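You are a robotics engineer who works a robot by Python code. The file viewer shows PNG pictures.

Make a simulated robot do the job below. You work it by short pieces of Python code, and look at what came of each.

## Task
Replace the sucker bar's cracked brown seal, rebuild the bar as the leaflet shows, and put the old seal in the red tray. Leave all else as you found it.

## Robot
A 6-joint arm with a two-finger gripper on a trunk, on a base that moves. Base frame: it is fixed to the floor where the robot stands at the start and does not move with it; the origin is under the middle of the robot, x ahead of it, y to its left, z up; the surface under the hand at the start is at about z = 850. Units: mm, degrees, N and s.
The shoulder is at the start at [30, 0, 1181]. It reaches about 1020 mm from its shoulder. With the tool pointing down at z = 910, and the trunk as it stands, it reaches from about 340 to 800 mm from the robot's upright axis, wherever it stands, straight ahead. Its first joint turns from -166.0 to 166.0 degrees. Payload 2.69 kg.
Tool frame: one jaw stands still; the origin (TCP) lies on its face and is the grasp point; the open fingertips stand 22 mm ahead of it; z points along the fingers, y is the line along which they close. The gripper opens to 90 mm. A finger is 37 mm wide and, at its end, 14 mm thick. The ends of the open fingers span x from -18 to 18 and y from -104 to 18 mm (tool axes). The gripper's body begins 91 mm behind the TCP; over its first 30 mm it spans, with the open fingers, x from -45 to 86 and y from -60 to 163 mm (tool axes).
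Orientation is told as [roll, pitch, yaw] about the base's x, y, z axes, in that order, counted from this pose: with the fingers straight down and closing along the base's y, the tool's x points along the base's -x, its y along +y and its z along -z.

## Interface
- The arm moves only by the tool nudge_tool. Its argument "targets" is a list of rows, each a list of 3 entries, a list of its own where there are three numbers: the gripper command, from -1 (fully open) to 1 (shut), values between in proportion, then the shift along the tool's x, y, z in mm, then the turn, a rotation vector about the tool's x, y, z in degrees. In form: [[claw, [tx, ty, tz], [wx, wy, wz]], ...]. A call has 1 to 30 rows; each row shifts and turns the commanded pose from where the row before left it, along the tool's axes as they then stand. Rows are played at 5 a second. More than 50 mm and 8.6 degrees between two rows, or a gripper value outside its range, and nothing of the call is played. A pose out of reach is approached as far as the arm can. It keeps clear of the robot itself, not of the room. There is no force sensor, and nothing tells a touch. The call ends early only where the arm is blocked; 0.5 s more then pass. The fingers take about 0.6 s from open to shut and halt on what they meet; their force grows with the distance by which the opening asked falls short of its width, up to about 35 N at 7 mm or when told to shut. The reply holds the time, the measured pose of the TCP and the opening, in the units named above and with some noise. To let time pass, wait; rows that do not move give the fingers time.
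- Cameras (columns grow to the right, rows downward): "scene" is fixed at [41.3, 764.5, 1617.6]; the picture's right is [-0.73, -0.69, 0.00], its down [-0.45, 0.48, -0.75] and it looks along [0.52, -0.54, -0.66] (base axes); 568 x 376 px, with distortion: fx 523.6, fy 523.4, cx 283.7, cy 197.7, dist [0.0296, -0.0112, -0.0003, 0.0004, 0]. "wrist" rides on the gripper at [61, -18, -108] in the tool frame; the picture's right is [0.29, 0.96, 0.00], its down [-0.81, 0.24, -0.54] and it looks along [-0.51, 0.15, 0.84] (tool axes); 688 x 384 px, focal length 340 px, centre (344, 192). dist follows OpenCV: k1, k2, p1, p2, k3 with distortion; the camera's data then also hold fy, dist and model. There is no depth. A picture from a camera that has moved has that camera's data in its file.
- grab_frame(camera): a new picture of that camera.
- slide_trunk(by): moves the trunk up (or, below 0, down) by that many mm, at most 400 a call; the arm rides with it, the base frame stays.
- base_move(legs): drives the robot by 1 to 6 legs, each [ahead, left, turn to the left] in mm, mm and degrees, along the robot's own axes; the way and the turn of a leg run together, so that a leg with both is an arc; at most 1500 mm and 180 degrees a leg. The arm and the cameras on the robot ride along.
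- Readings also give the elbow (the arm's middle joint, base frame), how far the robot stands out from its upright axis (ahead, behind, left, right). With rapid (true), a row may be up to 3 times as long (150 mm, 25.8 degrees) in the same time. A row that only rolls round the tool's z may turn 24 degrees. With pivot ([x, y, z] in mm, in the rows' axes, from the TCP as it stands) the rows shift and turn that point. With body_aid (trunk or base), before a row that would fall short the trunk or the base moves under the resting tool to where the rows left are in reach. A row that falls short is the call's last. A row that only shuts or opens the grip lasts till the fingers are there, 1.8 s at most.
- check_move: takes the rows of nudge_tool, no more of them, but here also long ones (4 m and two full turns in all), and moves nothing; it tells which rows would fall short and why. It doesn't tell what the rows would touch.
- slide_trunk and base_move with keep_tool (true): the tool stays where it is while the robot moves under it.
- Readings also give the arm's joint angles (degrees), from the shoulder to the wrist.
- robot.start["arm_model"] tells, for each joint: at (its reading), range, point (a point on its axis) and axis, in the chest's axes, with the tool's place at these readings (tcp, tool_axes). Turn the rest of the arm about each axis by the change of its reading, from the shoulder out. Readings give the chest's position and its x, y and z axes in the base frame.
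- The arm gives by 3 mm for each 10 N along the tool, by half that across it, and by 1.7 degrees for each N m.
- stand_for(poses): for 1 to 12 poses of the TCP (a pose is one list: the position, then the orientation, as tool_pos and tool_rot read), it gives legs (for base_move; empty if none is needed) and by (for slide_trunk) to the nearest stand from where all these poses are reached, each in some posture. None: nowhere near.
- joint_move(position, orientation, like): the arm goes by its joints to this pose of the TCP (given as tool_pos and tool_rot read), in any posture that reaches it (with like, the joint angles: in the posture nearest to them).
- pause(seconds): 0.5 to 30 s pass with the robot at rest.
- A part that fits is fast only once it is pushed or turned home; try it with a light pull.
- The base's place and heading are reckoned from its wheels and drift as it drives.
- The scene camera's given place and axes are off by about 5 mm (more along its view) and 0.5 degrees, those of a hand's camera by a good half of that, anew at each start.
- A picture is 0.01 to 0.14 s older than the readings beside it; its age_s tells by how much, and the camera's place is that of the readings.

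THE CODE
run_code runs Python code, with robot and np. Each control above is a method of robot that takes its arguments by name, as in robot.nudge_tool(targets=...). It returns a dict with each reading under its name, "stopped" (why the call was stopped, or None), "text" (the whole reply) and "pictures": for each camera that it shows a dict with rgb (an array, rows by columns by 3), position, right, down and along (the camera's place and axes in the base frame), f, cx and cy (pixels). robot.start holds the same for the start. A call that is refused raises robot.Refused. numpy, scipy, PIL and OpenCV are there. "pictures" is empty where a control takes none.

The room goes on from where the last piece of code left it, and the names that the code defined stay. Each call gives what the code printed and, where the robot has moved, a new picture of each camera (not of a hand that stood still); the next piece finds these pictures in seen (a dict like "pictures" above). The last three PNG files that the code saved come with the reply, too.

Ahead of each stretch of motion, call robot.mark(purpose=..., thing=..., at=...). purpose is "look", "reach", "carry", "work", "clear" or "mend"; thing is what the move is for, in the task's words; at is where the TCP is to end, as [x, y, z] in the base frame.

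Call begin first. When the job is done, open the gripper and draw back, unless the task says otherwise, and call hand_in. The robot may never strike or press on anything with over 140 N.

Request:
begin()

```text
The code runs in /workdir/runs/start0.
time_s: 0.0
tool_pos: [510.7, -131.7, 1086.4]
tool_rot: [0.0, 0.1, -0.1]
gripper_width: 89.9
joint angles: [15.4, 21.7, 0.0, 109.4, 0.0, 48.8, -15.4]
elbow: [211.0, -46.4, 1542.7]
trunk travel left (down, up): [-250.0, 290.0]
robot x, y, heading: [4.2, 1.8, -0.1]
stands out: [568.0, 270.0, 270.0, 270.0]
chest position: [3.6, -0.4, 1180.5]
chest axes: [[1.0, 0.0, -0.0027], [0.0, 1.0, 0.0006], [0.0027, -0.0006, 1.0]]
at 0 s; pictures: scene, wrist
```

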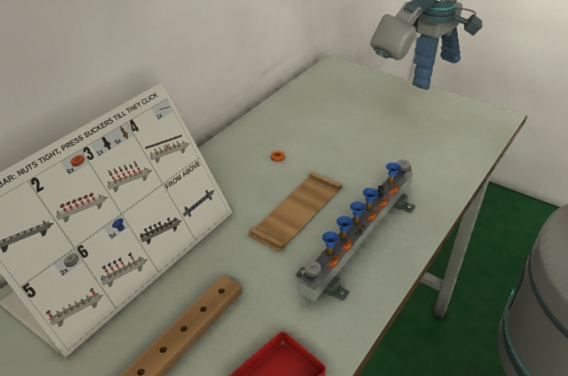

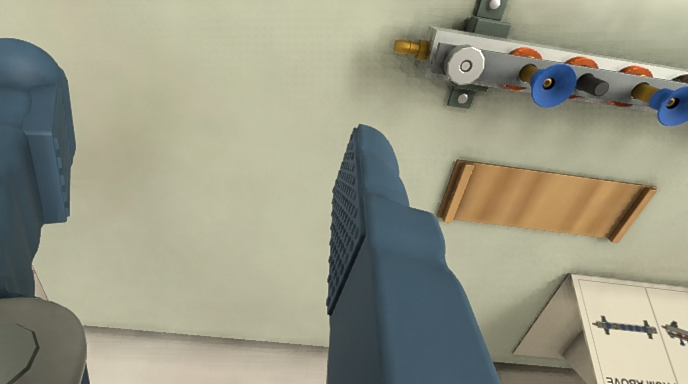

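```python
import numpy as np, cv2
from PIL import Image
print(robot.start.keys())
for k,v in robot.start.items():
    if k!='pictures': print(k, v)
for c,p in robot.start['pictures'].items():
    print(c,{k:v for k,v in p.items() if k!='rgb'})
def save(img,name,box=None,s=3):
    im=Image.fromarray(np.asarray(img).astype(np.uint8))
    if box: im=im.crop(box)
    im=im.resize((int(im.width*s),int(im.height*s)),Image.LANCZOS)
    im.save(name)
P=robot.start['pictures']
save(P['scene']['rgb'],'a.png',(0,70,250,376),4)
save(P['scene']['rgb'],'b.png',(230,130,450,330),5)
save(P['wrist']['rgb'],'c.png',(380,0,688,384),3)
```

```text
dict_keys(['stopped', 'text', 'time_s', 'tool_pos', 'tool_rot', 'gripper_width', 'joint angles', 'elbow', 'trunk travel left (down, up)', 'robot x, y, heading', 'stands out', 'chest position', 'chest axes', 'pictures', 'arm_model'])
stopped None
text time_s: 0.0
tool_pos: [510.7, -131.7, 1086.4]
tool_rot: [0.0, 0.1, -0.1]
gripper_width: 89.9
joint angles: [15.4, 21.7, 0.0, 109.4, 0.0, 48.8, -15.4]
elbow: [211.0, -46.4, 1542.7]
trunk travel left (down, up): [-250.0, 290.0]
robot x, y, heading: [4.2, 1.8, -0.1]
stands out: [568.0, 270.0, 270.0, 270.0]
chest position: [3.6, -0.4, 1180.5]
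chest axes: [[1.0, 0.0, -0.0027], [0.0, 1.0, 0.0006], [0.0027, -0.0006, 1.0]]
time_s 0.0
tool_pos [510.7, -131.7, 1086.4]
tool_rot [0.0, 0.1, -0.1]
gripper_width 89.9
joint angles [15.4, 21.7, 0.0, 109.4, 0.0, 48.8, -15.4]
elbow [211.0, -46.4, 1542.7]
trunk travel left (down, up) [-250.0, 290.0]
robot x, y, heading [4.2, 1.8, -0.1]
stands out [568.0, 270.0, 270.0, 270.0]
chest position [3.6, -0.4, 1180.5]
chest axes [[1.0, 0.0, -0.0027], [0.0, 1.0, 0.0006], [0.0027, -0.0006, 1.0]]
arm_model {'at': [15.38, 21.68, 0.0, 109.43, 0.02, 48.8, -15.4], 'range': [[-164.0, 164.0], [-84.0, 118.0], [0.0, 0.0], [2.0, 147.0], [-164.0, 164.0], [-115.0, 115.0], [-172.0, 172.0]], 'point': [[27.3, 0.7, -172.4], [26.8, 0.8, 0.7], [69.9, -11.1, 113.9], [205.7, -48.5, 363.6], [318.0, -79.3, 314.9], [503.4, -130.3, 148.0], [503.7, -130.4, 78.0]], 'axis': [[0.0027, -0.0006, -1.0], [0.2652, 0.9642, 0.0001], [0.0, 0.0, 0.0], [0.2652, 0.9642, 0.0001], [0.7282, -0.2002, -0.6555], [0.2654, 0.9641, 0.0004], [0.0043, -0.0008, -1.0]], 'slides': [False, False, False, False, False, False, False], 'tcp': [504.4, -130.5, -90.0], 'tool_axes': [[-1.0, -0.0001, -0.0043], [-0.0001, 1.0, -0.0008], [0.0043, -0.0008, -1.0]]}
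scene {'position': array([  41.3,  764.5, 1617.6]), 'right': array([-0.7261, -0.6876,  0.    ]), 'down': array([-0.4548,  0.4802, -0.7501]), 'along': array([ 0.5158, -0.5446, -0.6614]), 'f': 523.6, 'cx': 283.7, 'cy': 197.7, 'fy': 523.4, 'dist': array([ 0.0296, -0.0112, -0.0003,  0.0004,  0.    ]), 'model': 'radial', 'age_s': 0.102}
wrist {'position': array([ 448.6, -151. , 1195.3]), 'right': array([-0.2888,  0.9574,  0.0011]), 'down': array([0.809 , 0.2434, 0.5352]), 'along': array([ 0.5121,  0.1555, -0.8448]), 'f': 340.4, 'cx': 344.0, 'cy': 192.0, 'age_s': 0.094}
at 0 s; pictures: a.png, b.png, c.png
```

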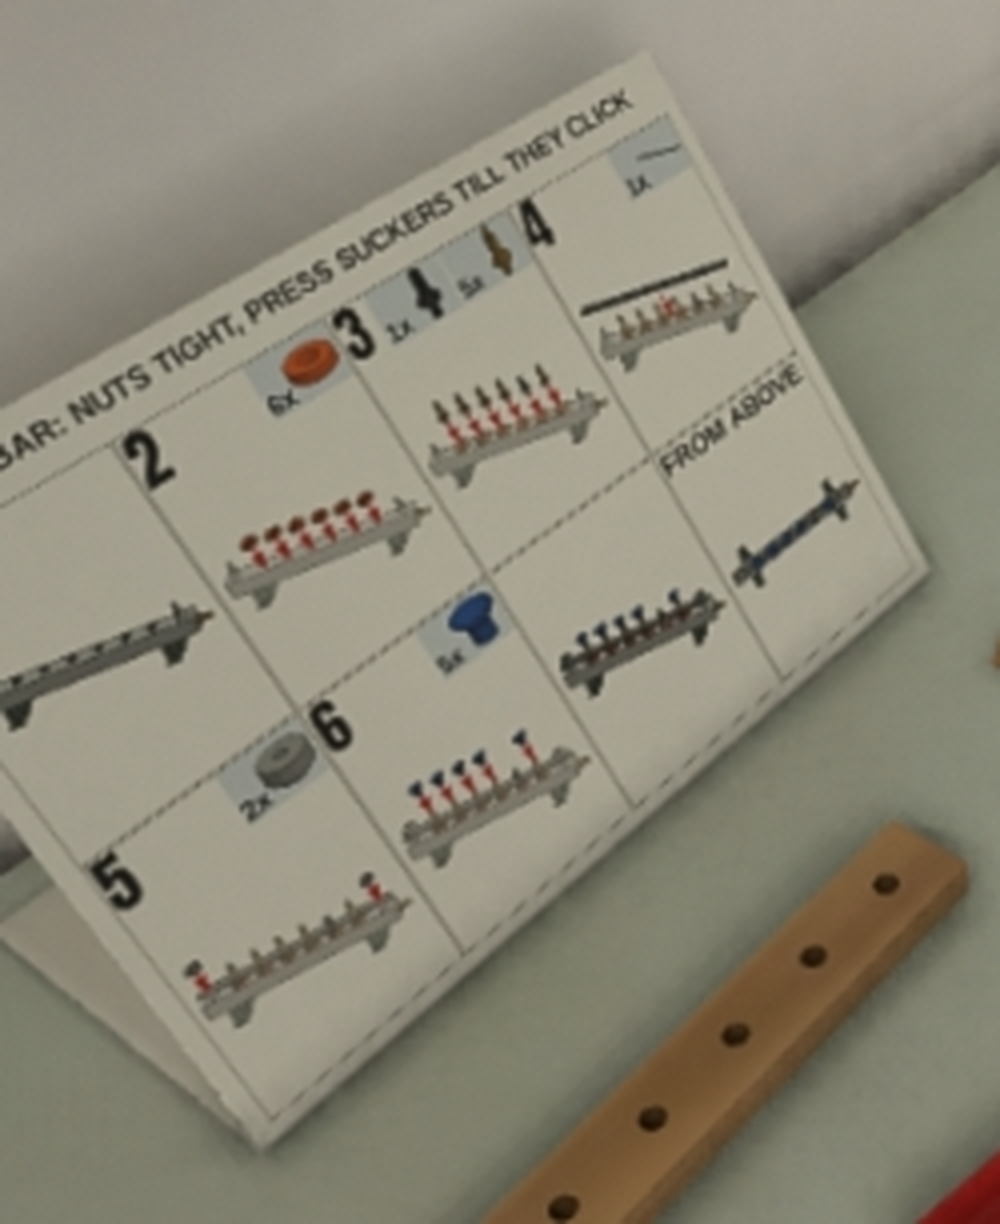

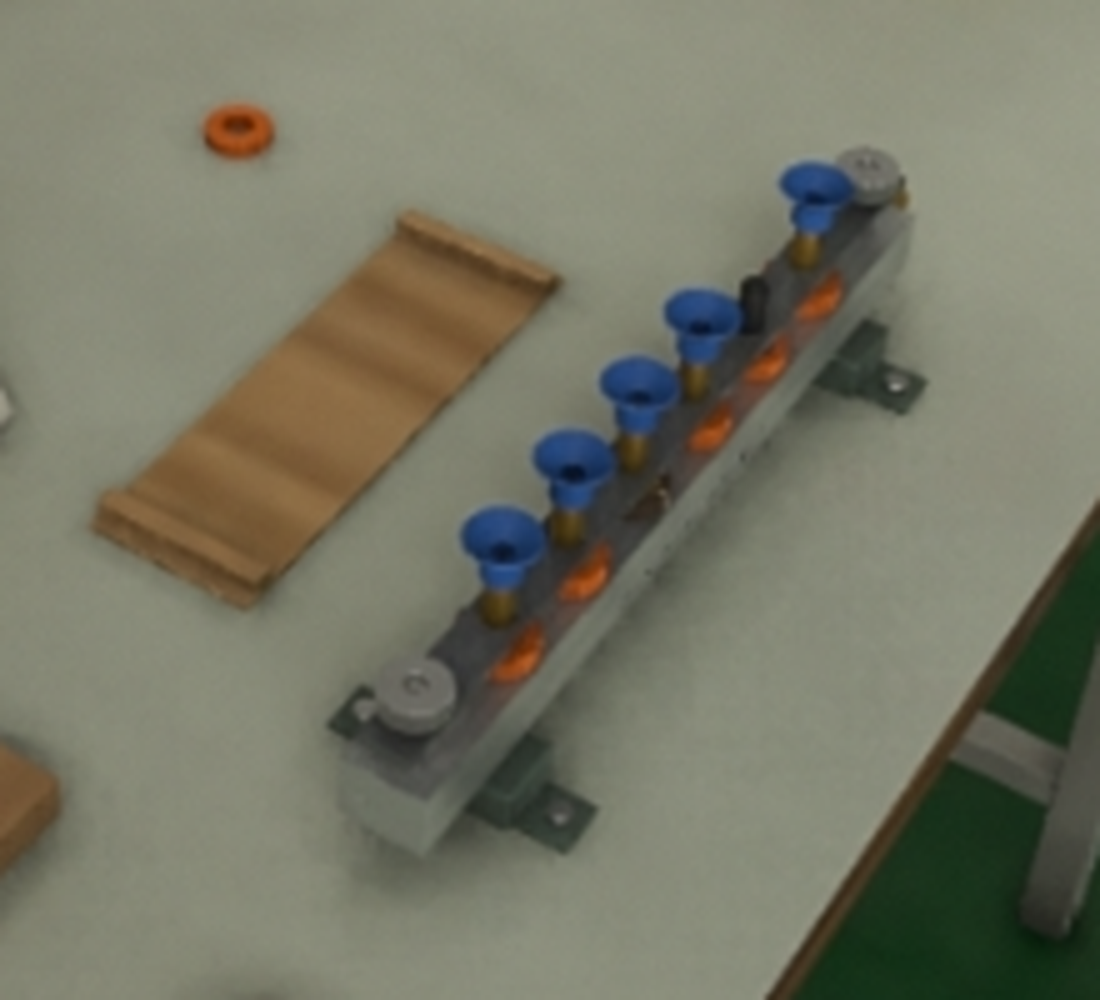

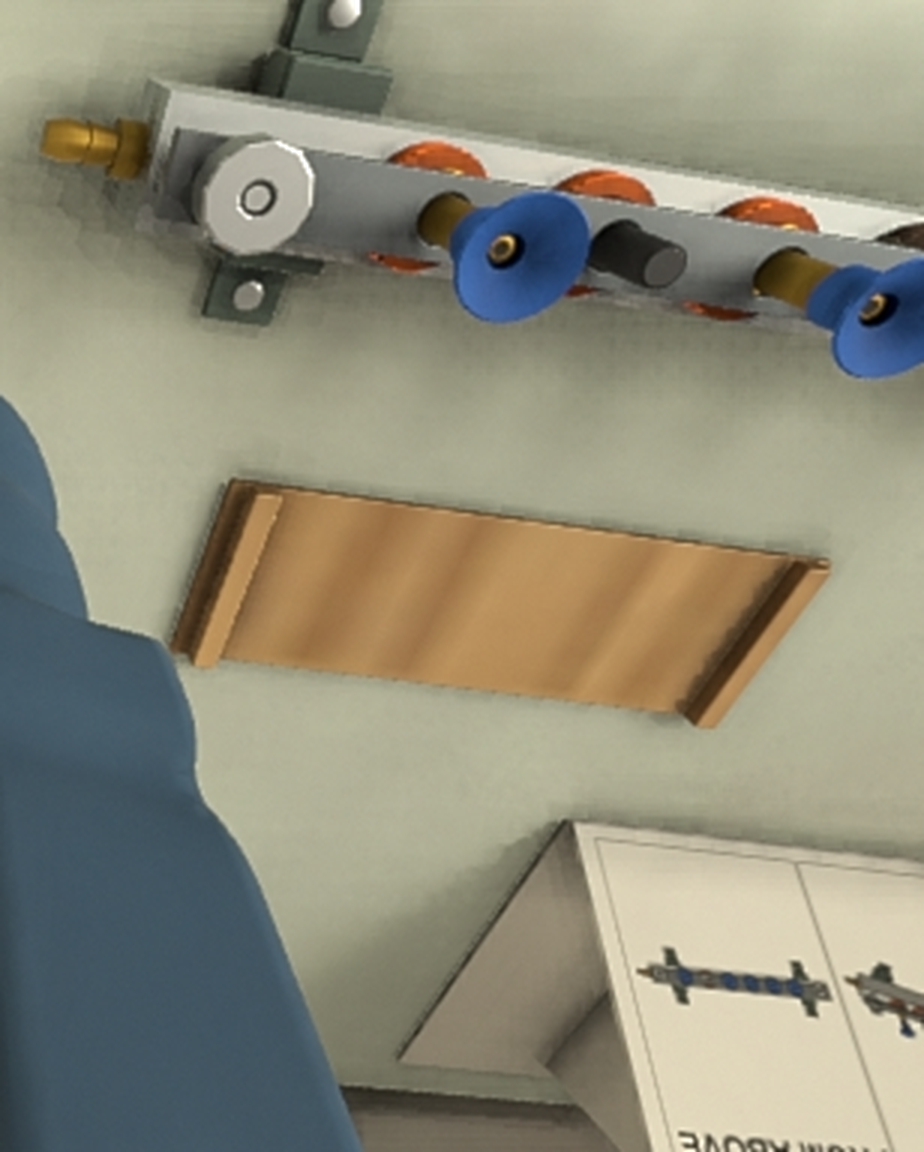

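```python
from scipy.spatial.transform import Rotation as Rot
def grab(cam,n=6):
    ps=[robot.grab_frame(camera=cam) for _ in range(n)]
    p=dict(ps[-1]['pictures'][cam])
    p['rgb']=np.mean([q['pictures'][cam]['rgb'].astype(float) for q in ps],0)
    for k in ['position','right','down','along']:
        p[k]=np.mean([q['pictures'][cam][k] for q in ps],0)
    if 'tool_pos' in ps[-1]:
        p['tool_pos']=np.mean([q['tool_pos'] for q in ps],0); p['tool_rot']=np.mean([q['tool_rot'] for q in ps],0)
    return p
def K(p): return np.array([[p['f'],0,p['cx']],[0,p.get('fy',p['f']),p['cy']],[0,0,1.]])
def Rc(p): 
    M=np.array([p['right'],p['down'],p['along']],float).T
    u,s,vt=np.linalg.svd(M); return u@vt
def ray(p,uv):
    d=p.get('dist',None)
    x=cv2.undistortPoints(np.array([[uv]],float),K(p),np.array(d,float) if d is not None else None)[0,0]
    v=Rc(p)@np.array([x[0],x[1],1]); return np.array(p['position'],float),v/np.linalg.norm(v)
def onz(p,uv,z):
    o,v=ray(p,uv); return o+v*(z-o[2])/v[2]
def proj(p,X):
    X=np.atleast_2d(np.array(X,float)); c=(X-p['position'])@Rc(p)
    d=p.get('dist',None)
    uv,_=cv2.projectPoints(c,np.zeros(3),np.zeros(3),K(p),np.array(d,float) if d is not None else None)
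    return uv[:,0]
def tri(*obs):
    A=np.zeros((3,3));b=np.zeros(3);rs=[]
    for p,uv in obs:
        o,v=ray(p,uv);M=np.eye(3)-np.outer(v,v);A+=M;b+=M@o;rs.append((o,M))
    X=np.linalg.solve(A,b)
    return X,[round(float(np.linalg.norm(M@(X-o))),1) for o,M in rs]
r=robot.grab_frame(camera='scene'); print(r.keys(), r['text'])
S0=grab('scene',10); W0=grab('wrist',6)
np.set_printoptions(precision=1,suppress=True)
save(S0['rgb'],'a.png',(0,0,568,376),2.5)
save(S0['rgb'],'b.png',(285,150,425,310),8)
save(W0['rgb'],'c.png',(385,0,688,140),5)
```

```text
dict_keys(['stopped', 'text', 'taken', 'pictures']) taken
at 0 s; pictures: a.png, b.png, c.png
```

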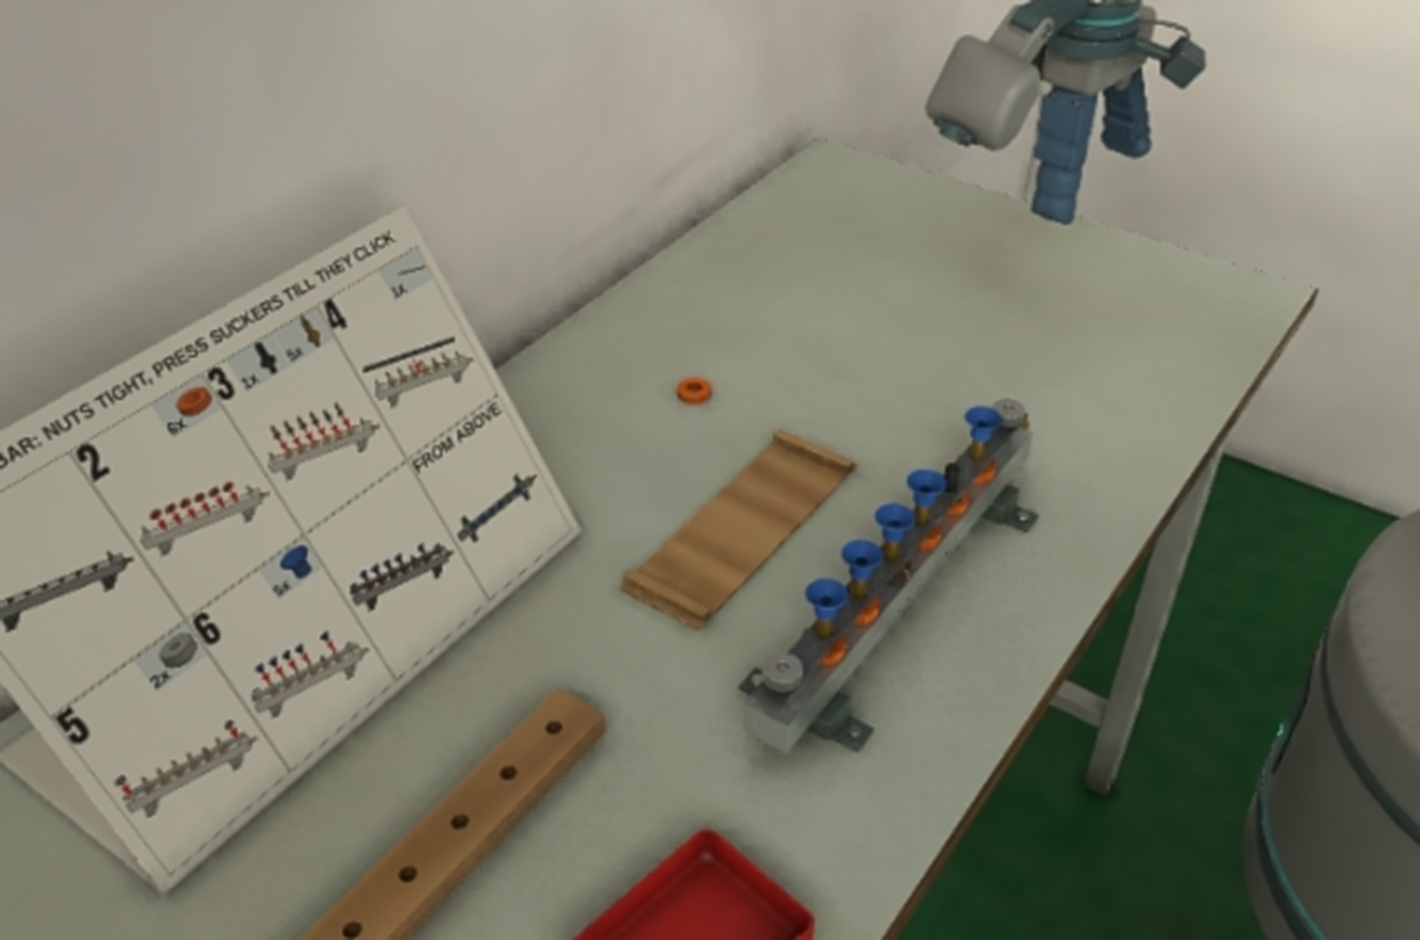

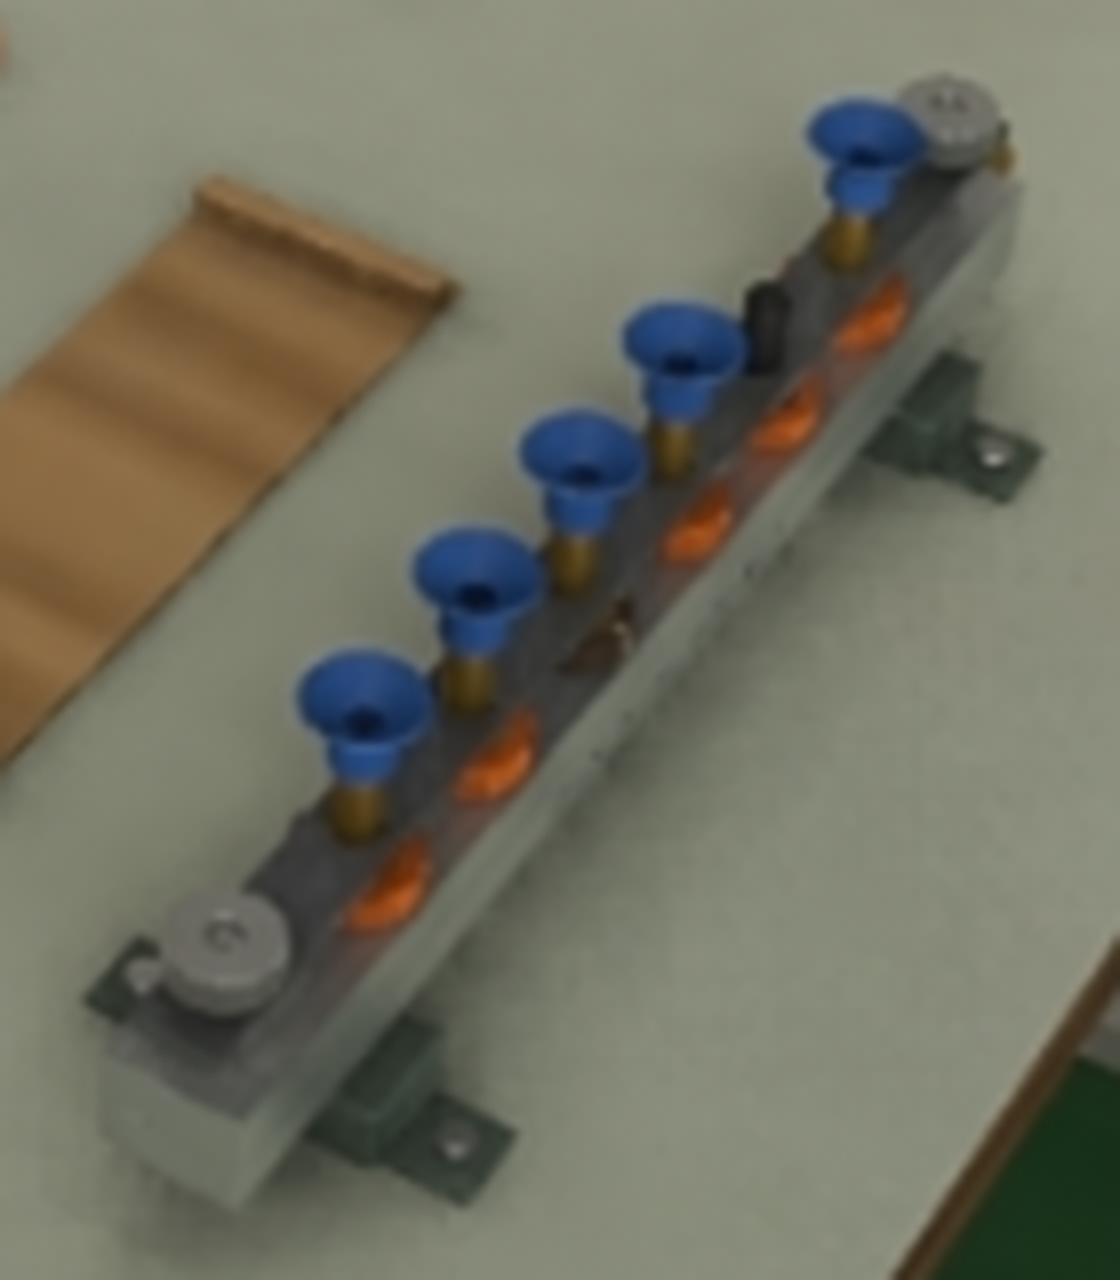

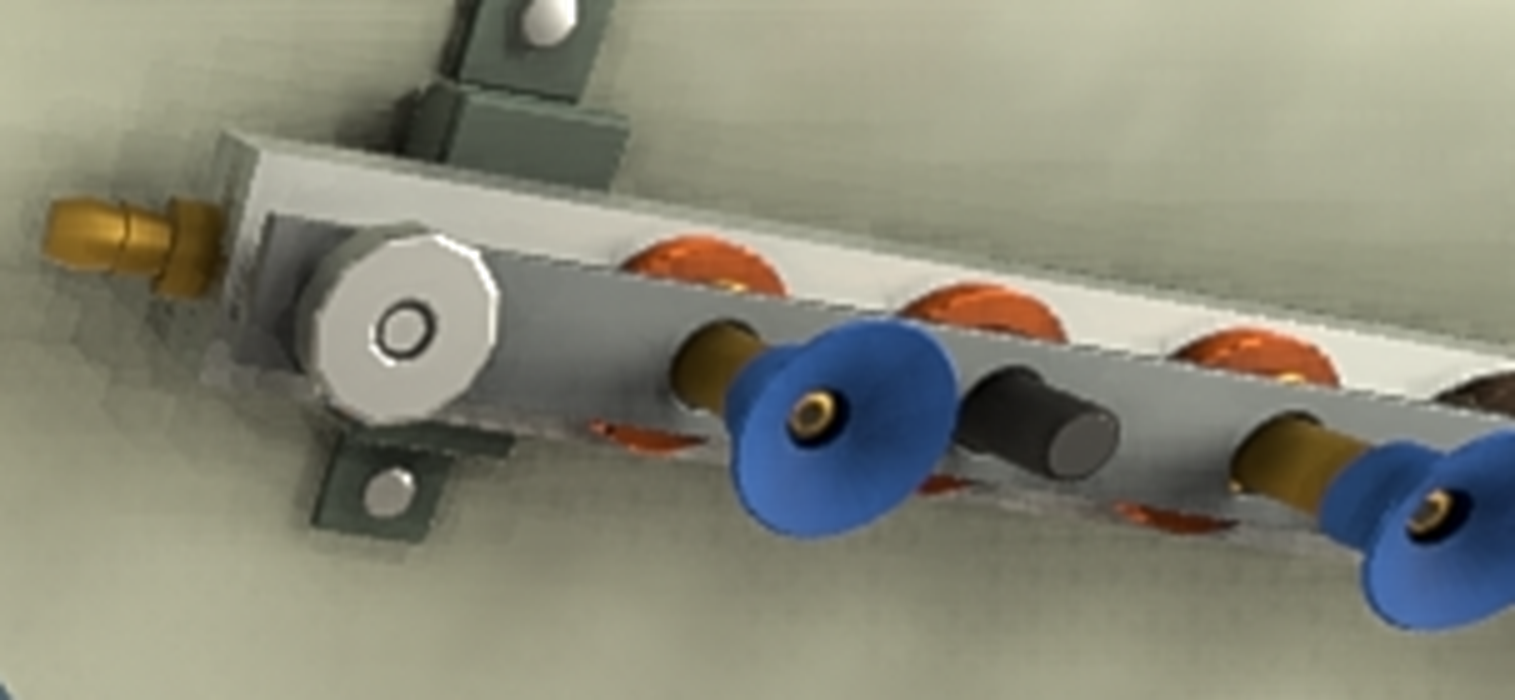

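```python
s=lambda x,y:(285+x/8,150+y/8)
w=lambda x,y:(385+x/5,y/5)
a=lambda x,y:(x/2.5,y/2.5)
c=lambda x,y:(380+x/3,y/3)
for n,(u,v) in {'nutA':(s(948,103),w(403,328)),'cup1':(s(866,132),w(845,430)),'plug':(s(768,291),w(1083,443)),'bolt':(s(993,453),w(549,17)),
 'rest1':(s(455,287),c(232,480)),'rest2':(s(205,195),c(175,650)),'rest3':(a(700,628),c(828,562)),'rest4':(a(623,583),c(712,722)),'leaf':(a(580,535),c(570,822)),'stem1base':(s(846,248),w(718,367)),'stem3base':(s(671,460),w(1283,458))}.items():
    print(n,tri((S0,u),(W0,v)))
for n,u in {'cup1':s(866,132),'cup3':s(685,342),'cup4':s(582,453),'cup5':s(478,571),'cup6':s(363,697)}.items():
    print(n,[onz(S0,u,z) for z in (940,950)])
for n,u in {'nutA':s(948,103),'nutB':s(226,935)}.items():
    print(n,[onz(S0,u,z) for z in (920,930)])
for n,u,z in [('seal',a(694,386),858),('h1',a(554,727),875),('h2',a(508,772),875),('h3',a(459,821),875),('h4',a(408,873),875),('h5',a(352,929),875),('tray1',a(708,830),875),('tray2',a(813,920),875),('tray3',a(578,938),875),('tc',a(1318,290),850),('tc',a(820,140),850),('te',a(885,938),850),('leafA',a(580,535),850),('leafB',a(165,893),850)]:
    print(n,onz(S0,u,z))
```

```text
nutA (array([470.4, -52.1, 936.5]), [5.4, 5.4])
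cup1 (array([462.9,   1.8, 961.5]), [5.0, 5.0])
plug (array([456. ,  49.5, 941.9]), [4.9, 4.9])
bolt (array([423.8, -22.4, 859. ]), [6.4, 6.4])
rest1 (array([572.3,  17.8, 857.1]), [4.6, 4.6])
rest2 (array([651.5,  32.7, 855. ]), [3.7, 3.7])
rest3 (array([537.7, 256.8, 855. ]), [5.3, 5.3])
rest4 (array([616.1, 265.6, 858.4]), [5.6, 5.6])
leaf (array([686.6, 248.5, 855.5]), [5.5, 5.5])
stem1base (array([463. ,   2.3, 923.5]), [5.4, 5.4])
stem3base (array([448.8,  97.5, 921.6]), [5.9, 5.9])
cup1 [array([471.1, -23. , 940. ]), array([464.7, -11.4, 950. ])]
cup3 [array([455.2,  77.7, 940. ]), array([449.1,  87.8, 950. ])]
cup4 [array([448.8, 127.7, 940. ]), array([442.8, 137.1, 950. ])]
cup5 [array([441.4, 176.8, 940. ]), array([435.5, 185.5, 950. ])]
cup6 [array([434.8, 226.7, 940. ]), array([429. , 234.7, 950. ])]
nutA [array([474.9, -72.2, 920. ]), array([468.7, -60.2, 930. ])]
nutB [array([421.8, 287.5, 920. ]), array([416.3, 294.4, 930. ])]
seal [753.4  34.1 858. ]
h1 [528.2 411.4 875. ]
h2 [521.8 459.2 875. ]
h3 [514.9 507.3 875. ]
h4 [507.6 554.4 875. ]
h5 [500.7 602.1 875. ]
tray1 [389.3 398.3 875. ]
tray2 [296.5 400.8 875. ]
tray3 [394.  510.1 875. ]
tc [ 394.6 -554.2  850. ]
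tc [1007.1 -460.6  850. ]
te [263.6 366.6 850. ]
leafA [684.  246.8 850. ]
leafB [627.1 665.1 850. ]
at 0 s; pictures: none, as the robot has not moved
```

```python
save(S0['rgb'],'a.png',(360,0,500,100),8)
save(W0['rgb'],'b.png',(570,290,688,384),8)
def Rtool(rpy): return Rot.from_euler('xyz',rpy,degrees=True).as_matrix()@np.diag([-1.,1,-1])
R0=Rtool(robot.start['tool_rot']); t0=np.array(robot.start['tool_pos'])
print(R0.T@(W0['position']-t0)); 
with np.printoptions(precision=4): print(R0.T@Rc(W0))
im=cv2.resize(W0['rgb'].astype(np.uint8),None,fx=2,fy=2,interpolation=cv2.INTER_CUBIC)
def line(im,p,A,B,col,s=2,off=(0,0)):
    uv=(proj(p,[A,B])-off)*s
    cv2.line(im,tuple(np.round(uv[0]).astype(int)),tuple(np.round(uv[1]).astype(int)),col,1,cv2.LINE_AA)
for y in (0,-90):
    pts=[t0+R0@np.array(q) for q in [(-18,y,22),(18,y,22),(18,y,-22),(-18,y,-22)]]
    for i in range(4): line(im,W0,pts[i],pts[(i+1)%4],(255,0,0))
    line(im,W0,t0+R0@np.array([0,y,22]),t0+R0@np.array([0,y,-22]),(255,255,0))
    line(im,W0,t0+R0@np.array([-18,y,0]),t0+R0@np.array([18,y,0]),(255,255,0))
Image.fromarray(im).save('c.png')
```

```text
[  62.3  -19.4 -108.8]
[[ 0.2905 -0.8076 -0.5133]
 [ 0.9569  0.2448  0.1564]
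 [-0.0006 -0.5366  0.8439]]
at 0 s; pictures: a.png, b.png, c.png
```

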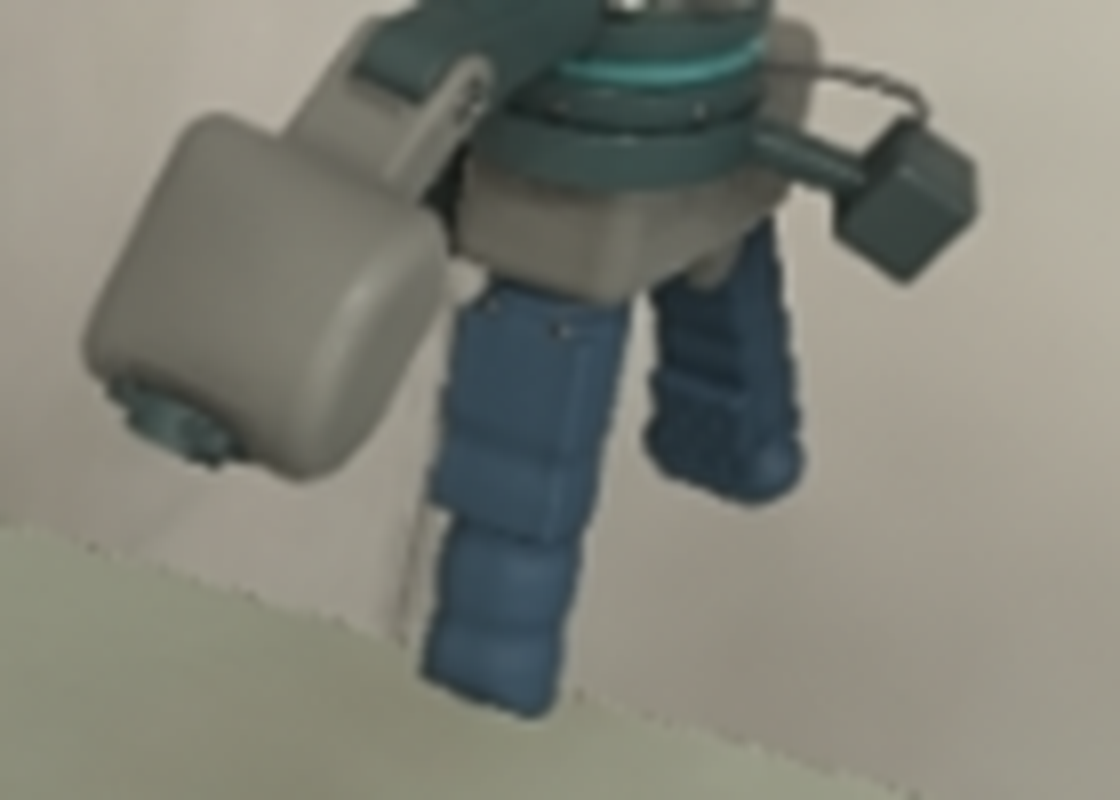

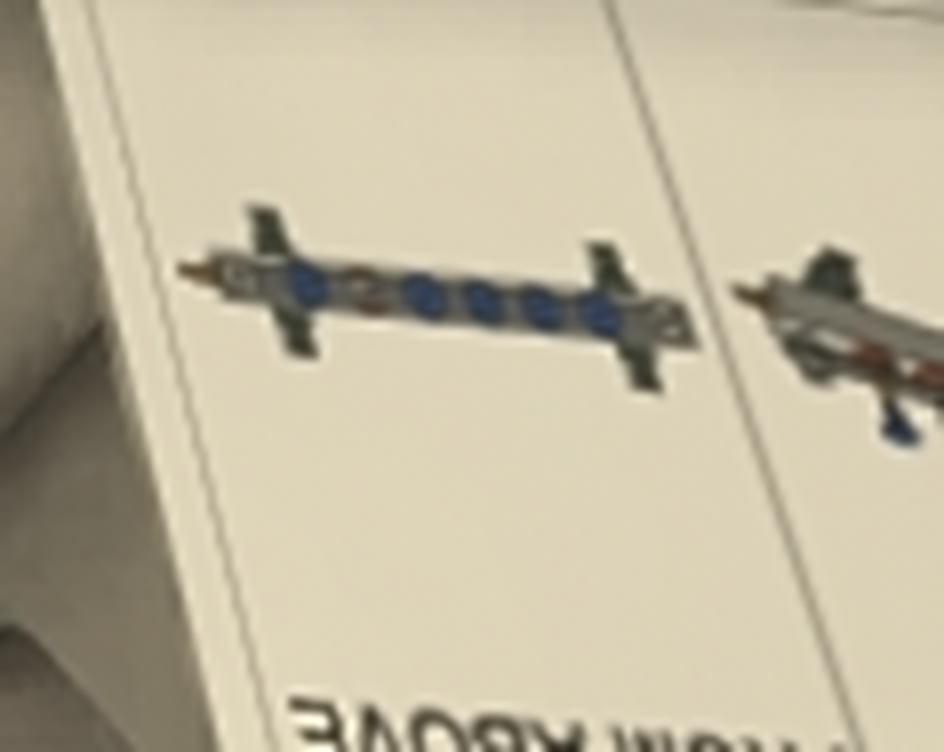

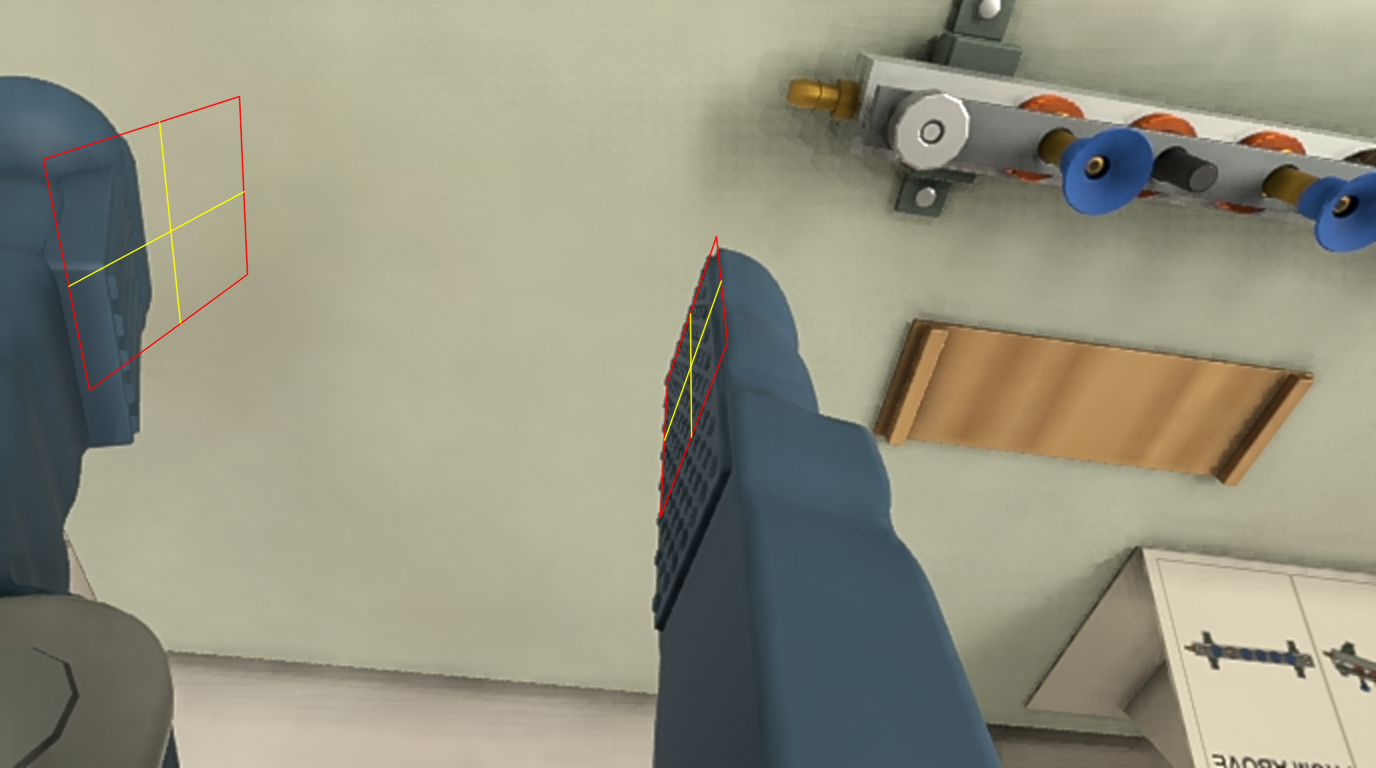

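```python
def Ry(yaw): return Rtool([0,0,yaw])
def gcmd(wd): return float(np.clip(1-wd/45.,-1,1))
class St: pass
C=St(); C.p=np.array(robot.start['tool_pos'],float); C.R=Ry(0.0); C.g=-1.0; C.last=robot.start
LOG=[]; VIEWS={}
def torows(poses,p=None,R=None):
    p=C.p.copy() if p is None else p; R=C.R.copy() if R is None else R; rows=[]
    for (q,Q,g) in poses:
        rows.append([float(g),[float(x) for x in R.T@(q-p)],[float(x) for x in Rot.from_matrix(R.T@Q).as_rotvec(degrees=True)]])
        p,R=q,Q
    return rows
def yawof(R): 
    return float(np.degrees(np.arctan2(-R[0,1],R[1,1])))
def seg(p0,R0_,g0,p1,R1,g1,v=40,wv=8,ease=True,n=None):
    rv=Rot.from_matrix(R0_.T@R1).as_rotvec(degrees=True)
    L=max(np.linalg.norm(p1-p0)/v,np.linalg.norm(rv)/wv)
    if n is None: n=max(1,int(np.ceil(L*(1.3 if ease else 1)-1e-6)))
    out=[]
    for i in range(1,n+1):
        t=i/n
        if ease: t=0.5*t+0.5*(3*t*t-2*t**3)
        out.append((p0+(p1-p0)*t,R0_@Rot.from_rotvec(rv*t,degrees=True).as_matrix(),g0+(g1-g0)*t))
    return out
def play(poses,quiet=False):
    r=None
    for i in range(0,len(poses),30):
        ch=poses[i:i+30]
        r=robot.nudge_tool(targets=torows(ch))
        C.p,C.R,C.g=ch[-1][0].copy(),ch[-1][1].copy(),ch[-1][2]; C.last=r
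        LOG.append((C.p.copy(),C.R.copy(),C.g,{k:v for k,v in r.items() if k!='pictures'}))
        if r['stopped']:
            print('STOPPED',r['stopped'],r['text']); raise RuntimeError('stopped')
    if not quiet: rep(r)
    return r
def rep(r):
    print('t',r['time_s'],'cmd',C.p,round(yawof(C.R),1),'| meas',r['tool_pos'],r['tool_rot'],'d',np.array(r['tool_pos'])-C.p,'w',r['gripper_width'])
for q,yaw in [((444,0,1022),98),((735,31,875),98),((510,409,900),98),((340,470,920),98),((560,140,885),98),((370,0,880),98)]:
    rows=torows([(np.array(q,float),Ry(yaw),0)])
    print(q,robot.check_move(targets=rows)['text'])
ws=[robot.grab_frame(camera='wrist')['pictures']['wrist'] for i in range(4)]
with np.printoptions(precision=4):
    for p in ws: print(p['position'],p['right'],p['along'])
```

```text
(444, 0, 1022) every row is in reach
(735, 31, 875) every row is in reach
(510, 409, 900) every row is in reach
(340, 470, 920) every row is in reach
(560, 140, 885) every row is in reach
(370, 0, 880) every row is in reach
[ 448.6 -151.  1195.3] [-0.2888  0.9574  0.0011] [ 0.5121  0.1555 -0.8448]
[ 448.6 -151.  1195.3] [-0.2888  0.9574  0.0011] [ 0.5121  0.1555 -0.8448]
[ 448.6 -151.  1195.3] [-0.2888  0.9574  0.0011] [ 0.5121  0.1555 -0.8448]
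[ 448.6 -151.  1195.3] [-0.2888  0.9574  0.0011] [ 0.5121  0.1555 -0.8448]
at 0 s; pictures: scene, wrist
```

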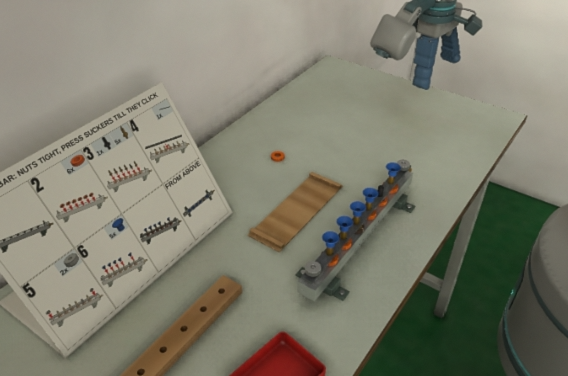

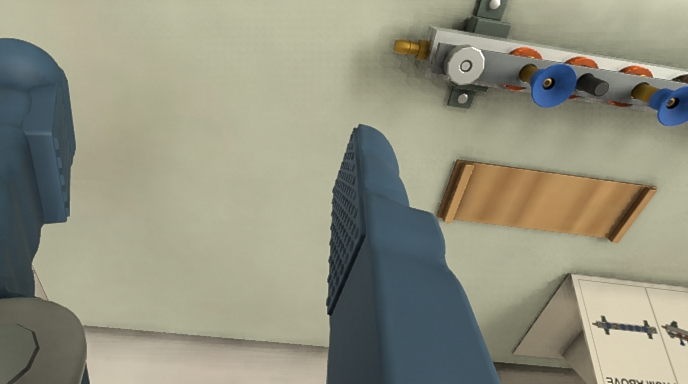

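```python
VIEWS['w0']=W0; W0['tool_pos']=t0; W0['tool_rot']=np.array(robot.start['tool_rot'])
def snap(name,n=3):
    p=grab('wrist',n); p['tool_pos']=np.array(C.last['tool_pos']); p['tool_rot']=np.array(C.last['tool_rot']); p['w']=C.last['gripper_width']; p['cmd']=(C.p.copy(),C.R.copy()); VIEWS[name]=p; return p
robot.mark(purpose='reach',thing='sucker 1 (next to the inlet)',at=[444,0,970])
play(seg(C.p,C.R,C.g,np.array([470,-55,1058.]),Ry(58),gcmd(65),wv=8.5,ease=False))
snap('w1')
play(seg(C.p,C.R,C.g,np.array([443,-1,1025.]),Ry(98),gcmd(48),wv=8.5,ease=False))
snap('w2')
print(C.last['text'])
save(VIEWS['w1']['rgb'],'a.png',None,2); save(VIEWS['w2']['rgb'],'b.png',None,2)
```

```text
t 2.5 cmd [ 470.  -55. 1058.] 58.0 | meas [469.8, -54.4, 1059.0] [0.0, 0.2, 57.9] d [-0.2  0.6  1. ] w 64.9
t 3.9 cmd [ 443.   -1. 1025.] 98.0 | meas [440.7, 0.3, 1027.4] [0.1, 0.5, 98.3] d [-2.3  1.3  2.4] w 47.7
time_s: 3.9
tool_pos: [440.7, 0.3, 1027.4]
tool_rot: [0.1, 0.5, 98.3]
gripper_width: 47.7
joint angles: [-0.2, 18.3, 0.0, 127.7, -0.7, 33.9, -97.6]
elbow: [192.8, 0.3, 1553.7]
joints allow a turn about the tool's z of: [270.0, -70.0]
trunk travel left (down, up): [-250.0, 290.0]
robot x, y, heading: [4.2, 1.8, -0.1]
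stands out: [509.0, 270.0, 270.0, 270.0]
chest position: [2.8, 0.9, 1180.0]
chest axes: [[1.0, -0.0001, -0.0024], [0.0001, 1.0, -0.0002], [0.0024, 0.0002, 1.0]]
at 4 s; pictures: scene, wrist, a.png, b.png
```

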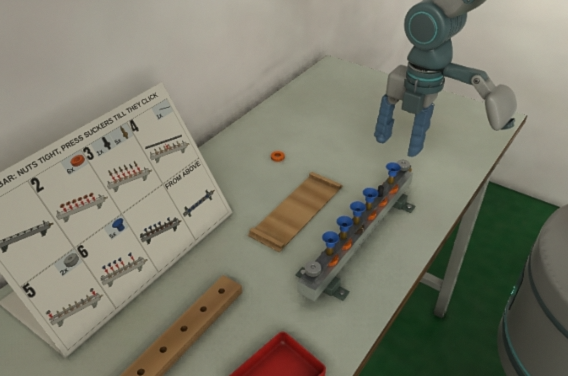

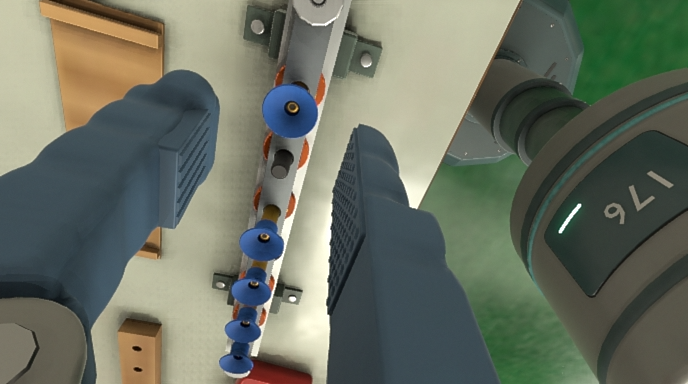

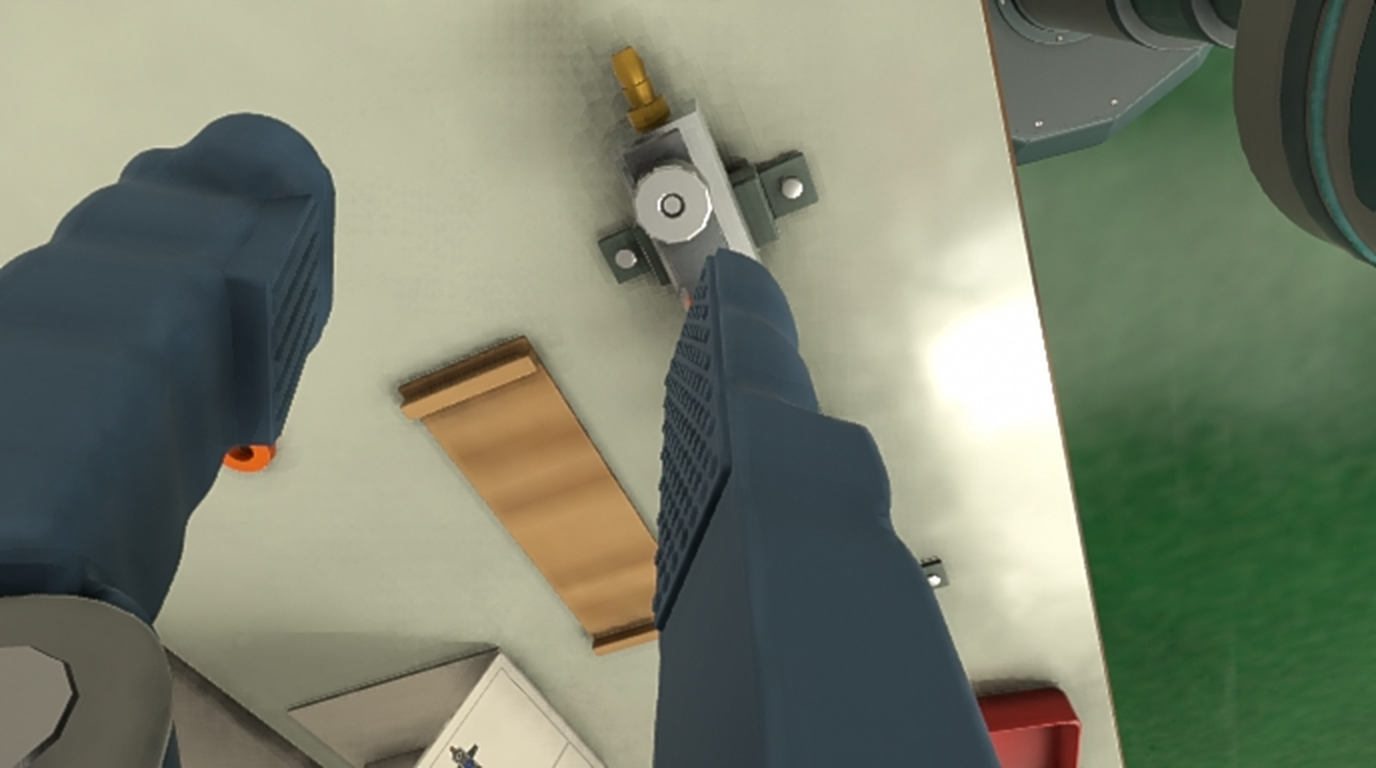

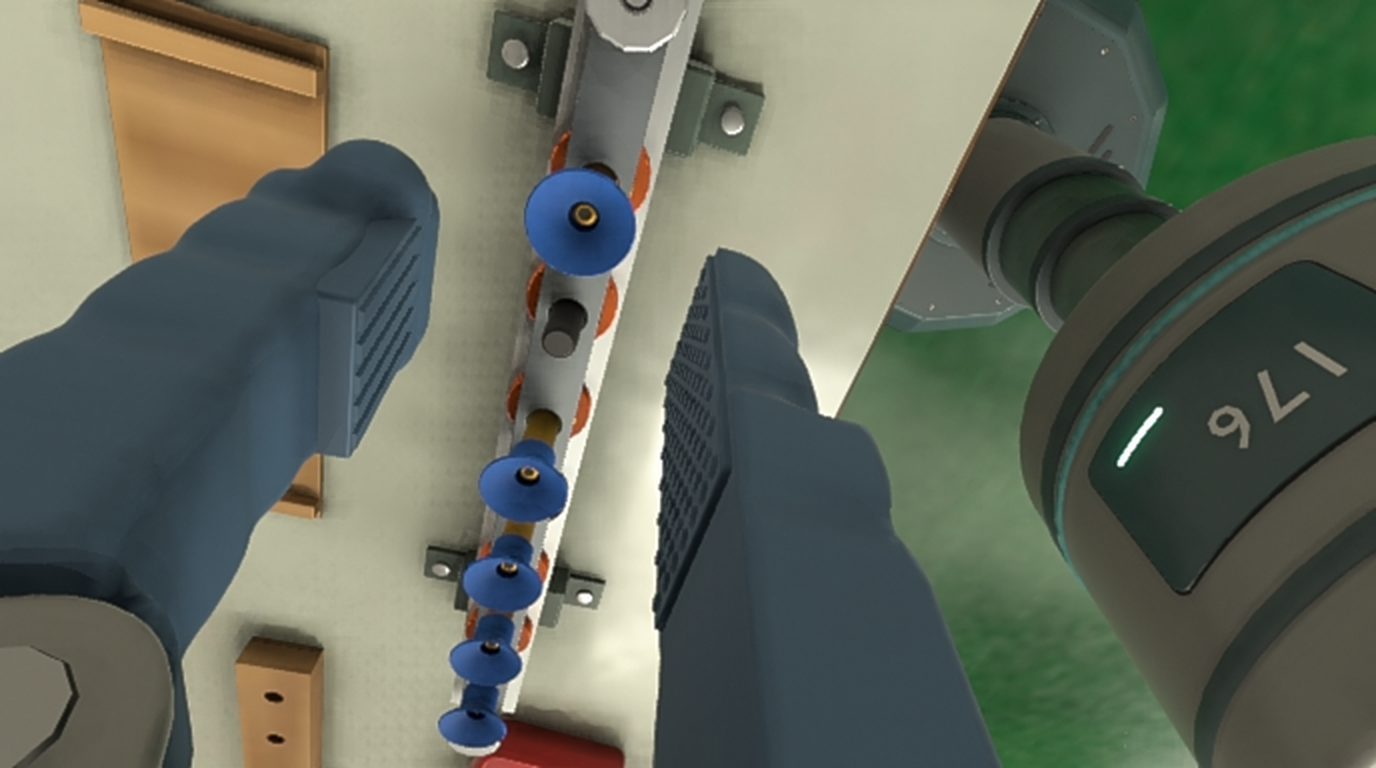

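```python
for k in ['w0','w1','w2']:
    p=VIEWS[k]; R=Rtool(p['tool_rot'])
    with np.printoptions(precision=3): print(k,R.T@(p['position']-p['tool_pos']), Rot.from_matrix(R.T@Rc(p)).as_rotvec(degrees=True), p['position'])
print(C.last['pictures']['wrist']['position'], seen['wrist']['position'])
def zoom(p,box,s,name,pts=None,grid=10):
    img=np.clip(p['rgb'],0,255).astype(np.uint8)
    im=np.array(Image.fromarray(img).crop(box).resize((int((box[2]-box[0])*s),int((box[3]-box[1])*s)),Image.BICUBIC))
    if grid:
        for x in range((box[0]//grid+1)*grid,box[2],grid):
            X=int((x-box[0])*s); cv2.line(im,(X,0),(X,8),(255,255,0),1)
            if x%(2*grid)==0: cv2.putText(im,str(x),(X-12,20),0,0.4,(255,255,0),1)
        for y in range((box[1]//grid+1)*grid,box[3],grid):
            Y=int((y-box[1])*s); cv2.line(im,(0,Y),(8,Y),(255,255,0),1)
            if y%(2*grid)==0: cv2.putText(im,str(y),(10,Y+4),0,0.4,(255,255,0),1)
    if pts is not None:
        for u in pts:
            cv2.circle(im,(int(round((u[0]-box[0])*s*16-8)),int(round((u[1]-box[1])*s*16-8))),16,(0,255,0),-1,cv2.LINE_AA,4)
    if name: Image.fromarray(im).save(name)
    return im
zoom(VIEWS['w2'],(230,0,400,190),6,'a.png')
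zoom(VIEWS['w2'],(200,190,330,384),6,'b.png')
zoom(VIEWS['w1'],(280,20,420,160),7,'c.png')
```

```text
w0 [  62.256  -19.408 -108.792] [-27.902 -20.643  71.048] [ 448.6 -151.  1195.3]
w1 [  62.157  -17.624 -108.084] [-27.901 -20.767  71.273] [ 451.9 -116.1 1167.3]
w2 [  62.787  -19.187 -107.69 ] [-27.714 -20.848  71.09 ] [ 468.8  -58.1 1135.6]
Traceback (most recent call last):
  File "code7", line 5, in <module>
    print(C.last['pictures']['wrist']['position'], seen['wrist']['position'])
          ~~~~~~~~~~~~~~~~~~^^^^^^^^^
KeyError: 'wrist'
at 4 s; pictures: none, as the robot has not moved
```

```python
for i in range(4):
    r=robot.pause(seconds=0.5); p=robot.grab_frame(camera='wrist')['pictures']['wrist']
    print(r['tool_pos'],r['tool_rot'],r['gripper_width'],r['joint angles'],r['chest position'],p['position'],p['along'].tolist())
def zoom(p,box,s,name,pts=None,grid=10):
    img=np.clip(p['rgb'],0,255).astype(np.uint8)
    im=np.array(Image.fromarray(img).crop(box).resize((int((box[2]-box[0])*s),int((box[3]-box[1])*s)),Image.BICUBIC))
    if grid:
        for x in range((box[0]//grid+1)*grid,box[2],grid):
            X=int((x-box[0])*s); cv2.line(im,(X,0),(X,8),(255,255,0),1)
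            if x%(2*grid)==0: cv2.putText(im,str(x),(X-12,20),0,0.4,(255,255,0),1)
        for y in range((box[1]//grid+1)*grid,box[3],grid):
            Y=int((y-box[1])*s); cv2.line(im,(0,Y),(8,Y),(255,255,0),1)
            if y%(2*grid)==0: cv2.putText(im,str(y),(10,Y+4),0,0.4,(255,255,0),1)
    if pts is not None:
        for u in pts:
            cv2.circle(im,(int(round((u[0]-box[0])*s*16-8)),int(round((u[1]-box[1])*s*16-8))),16,(0,255,0),-1,cv2.LINE_AA,4)
    if name: Image.fromarray(im).save(name)
    return im
zoom(VIEWS['w2'],(230,0,400,190),6,'a.png')
zoom(VIEWS['w2'],(200,190,330,384),6,'b.png')
zoom(VIEWS['w1'],(280,20,420,160),7,'c.png');
```

```text
[440.9, 0.1, 1027.4] [0.0, 0.2, 98.0] 47.7 [-0.1, 18.3, 0.0, 127.6, -0.5, 34.0, -97.4] [2.8, 0.7, 1180.0] [ 467.7  -58.  1135.3] [-0.2263, 0.4822, -0.8464]
[441.1, 0.6, 1027.3] [0.1, 0.2, 98.0] 47.7 [-0.2, 18.3, 0.0, 127.5, -0.5, 34.0, -97.4] [2.8, 0.7, 1180.0] [ 467.9  -57.6 1135.2] [-0.2263, 0.4822, -0.8463]
[441.1, 0.5, 1027.4] [0.1, 0.2, 98.0] 47.7 [-0.2, 18.3, 0.0, 127.5, -0.5, 34.0, -97.4] [2.8, 0.7, 1180.0] [ 467.8  -57.7 1135.2] [-0.2263, 0.4823, -0.8463]
[441.1, 0.5, 1027.4] [0.1, 0.2, 98.0] 47.7 [-0.2, 18.3, 0.0, 127.5, -0.5, 34.0, -97.4] [2.8, 0.7, 1180.0] [ 467.8  -57.7 1135.2] [-0.2262, 0.4823, -0.8463]
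at 6 s; pictures: scene, wrist, a.png, b.png, c.png
```

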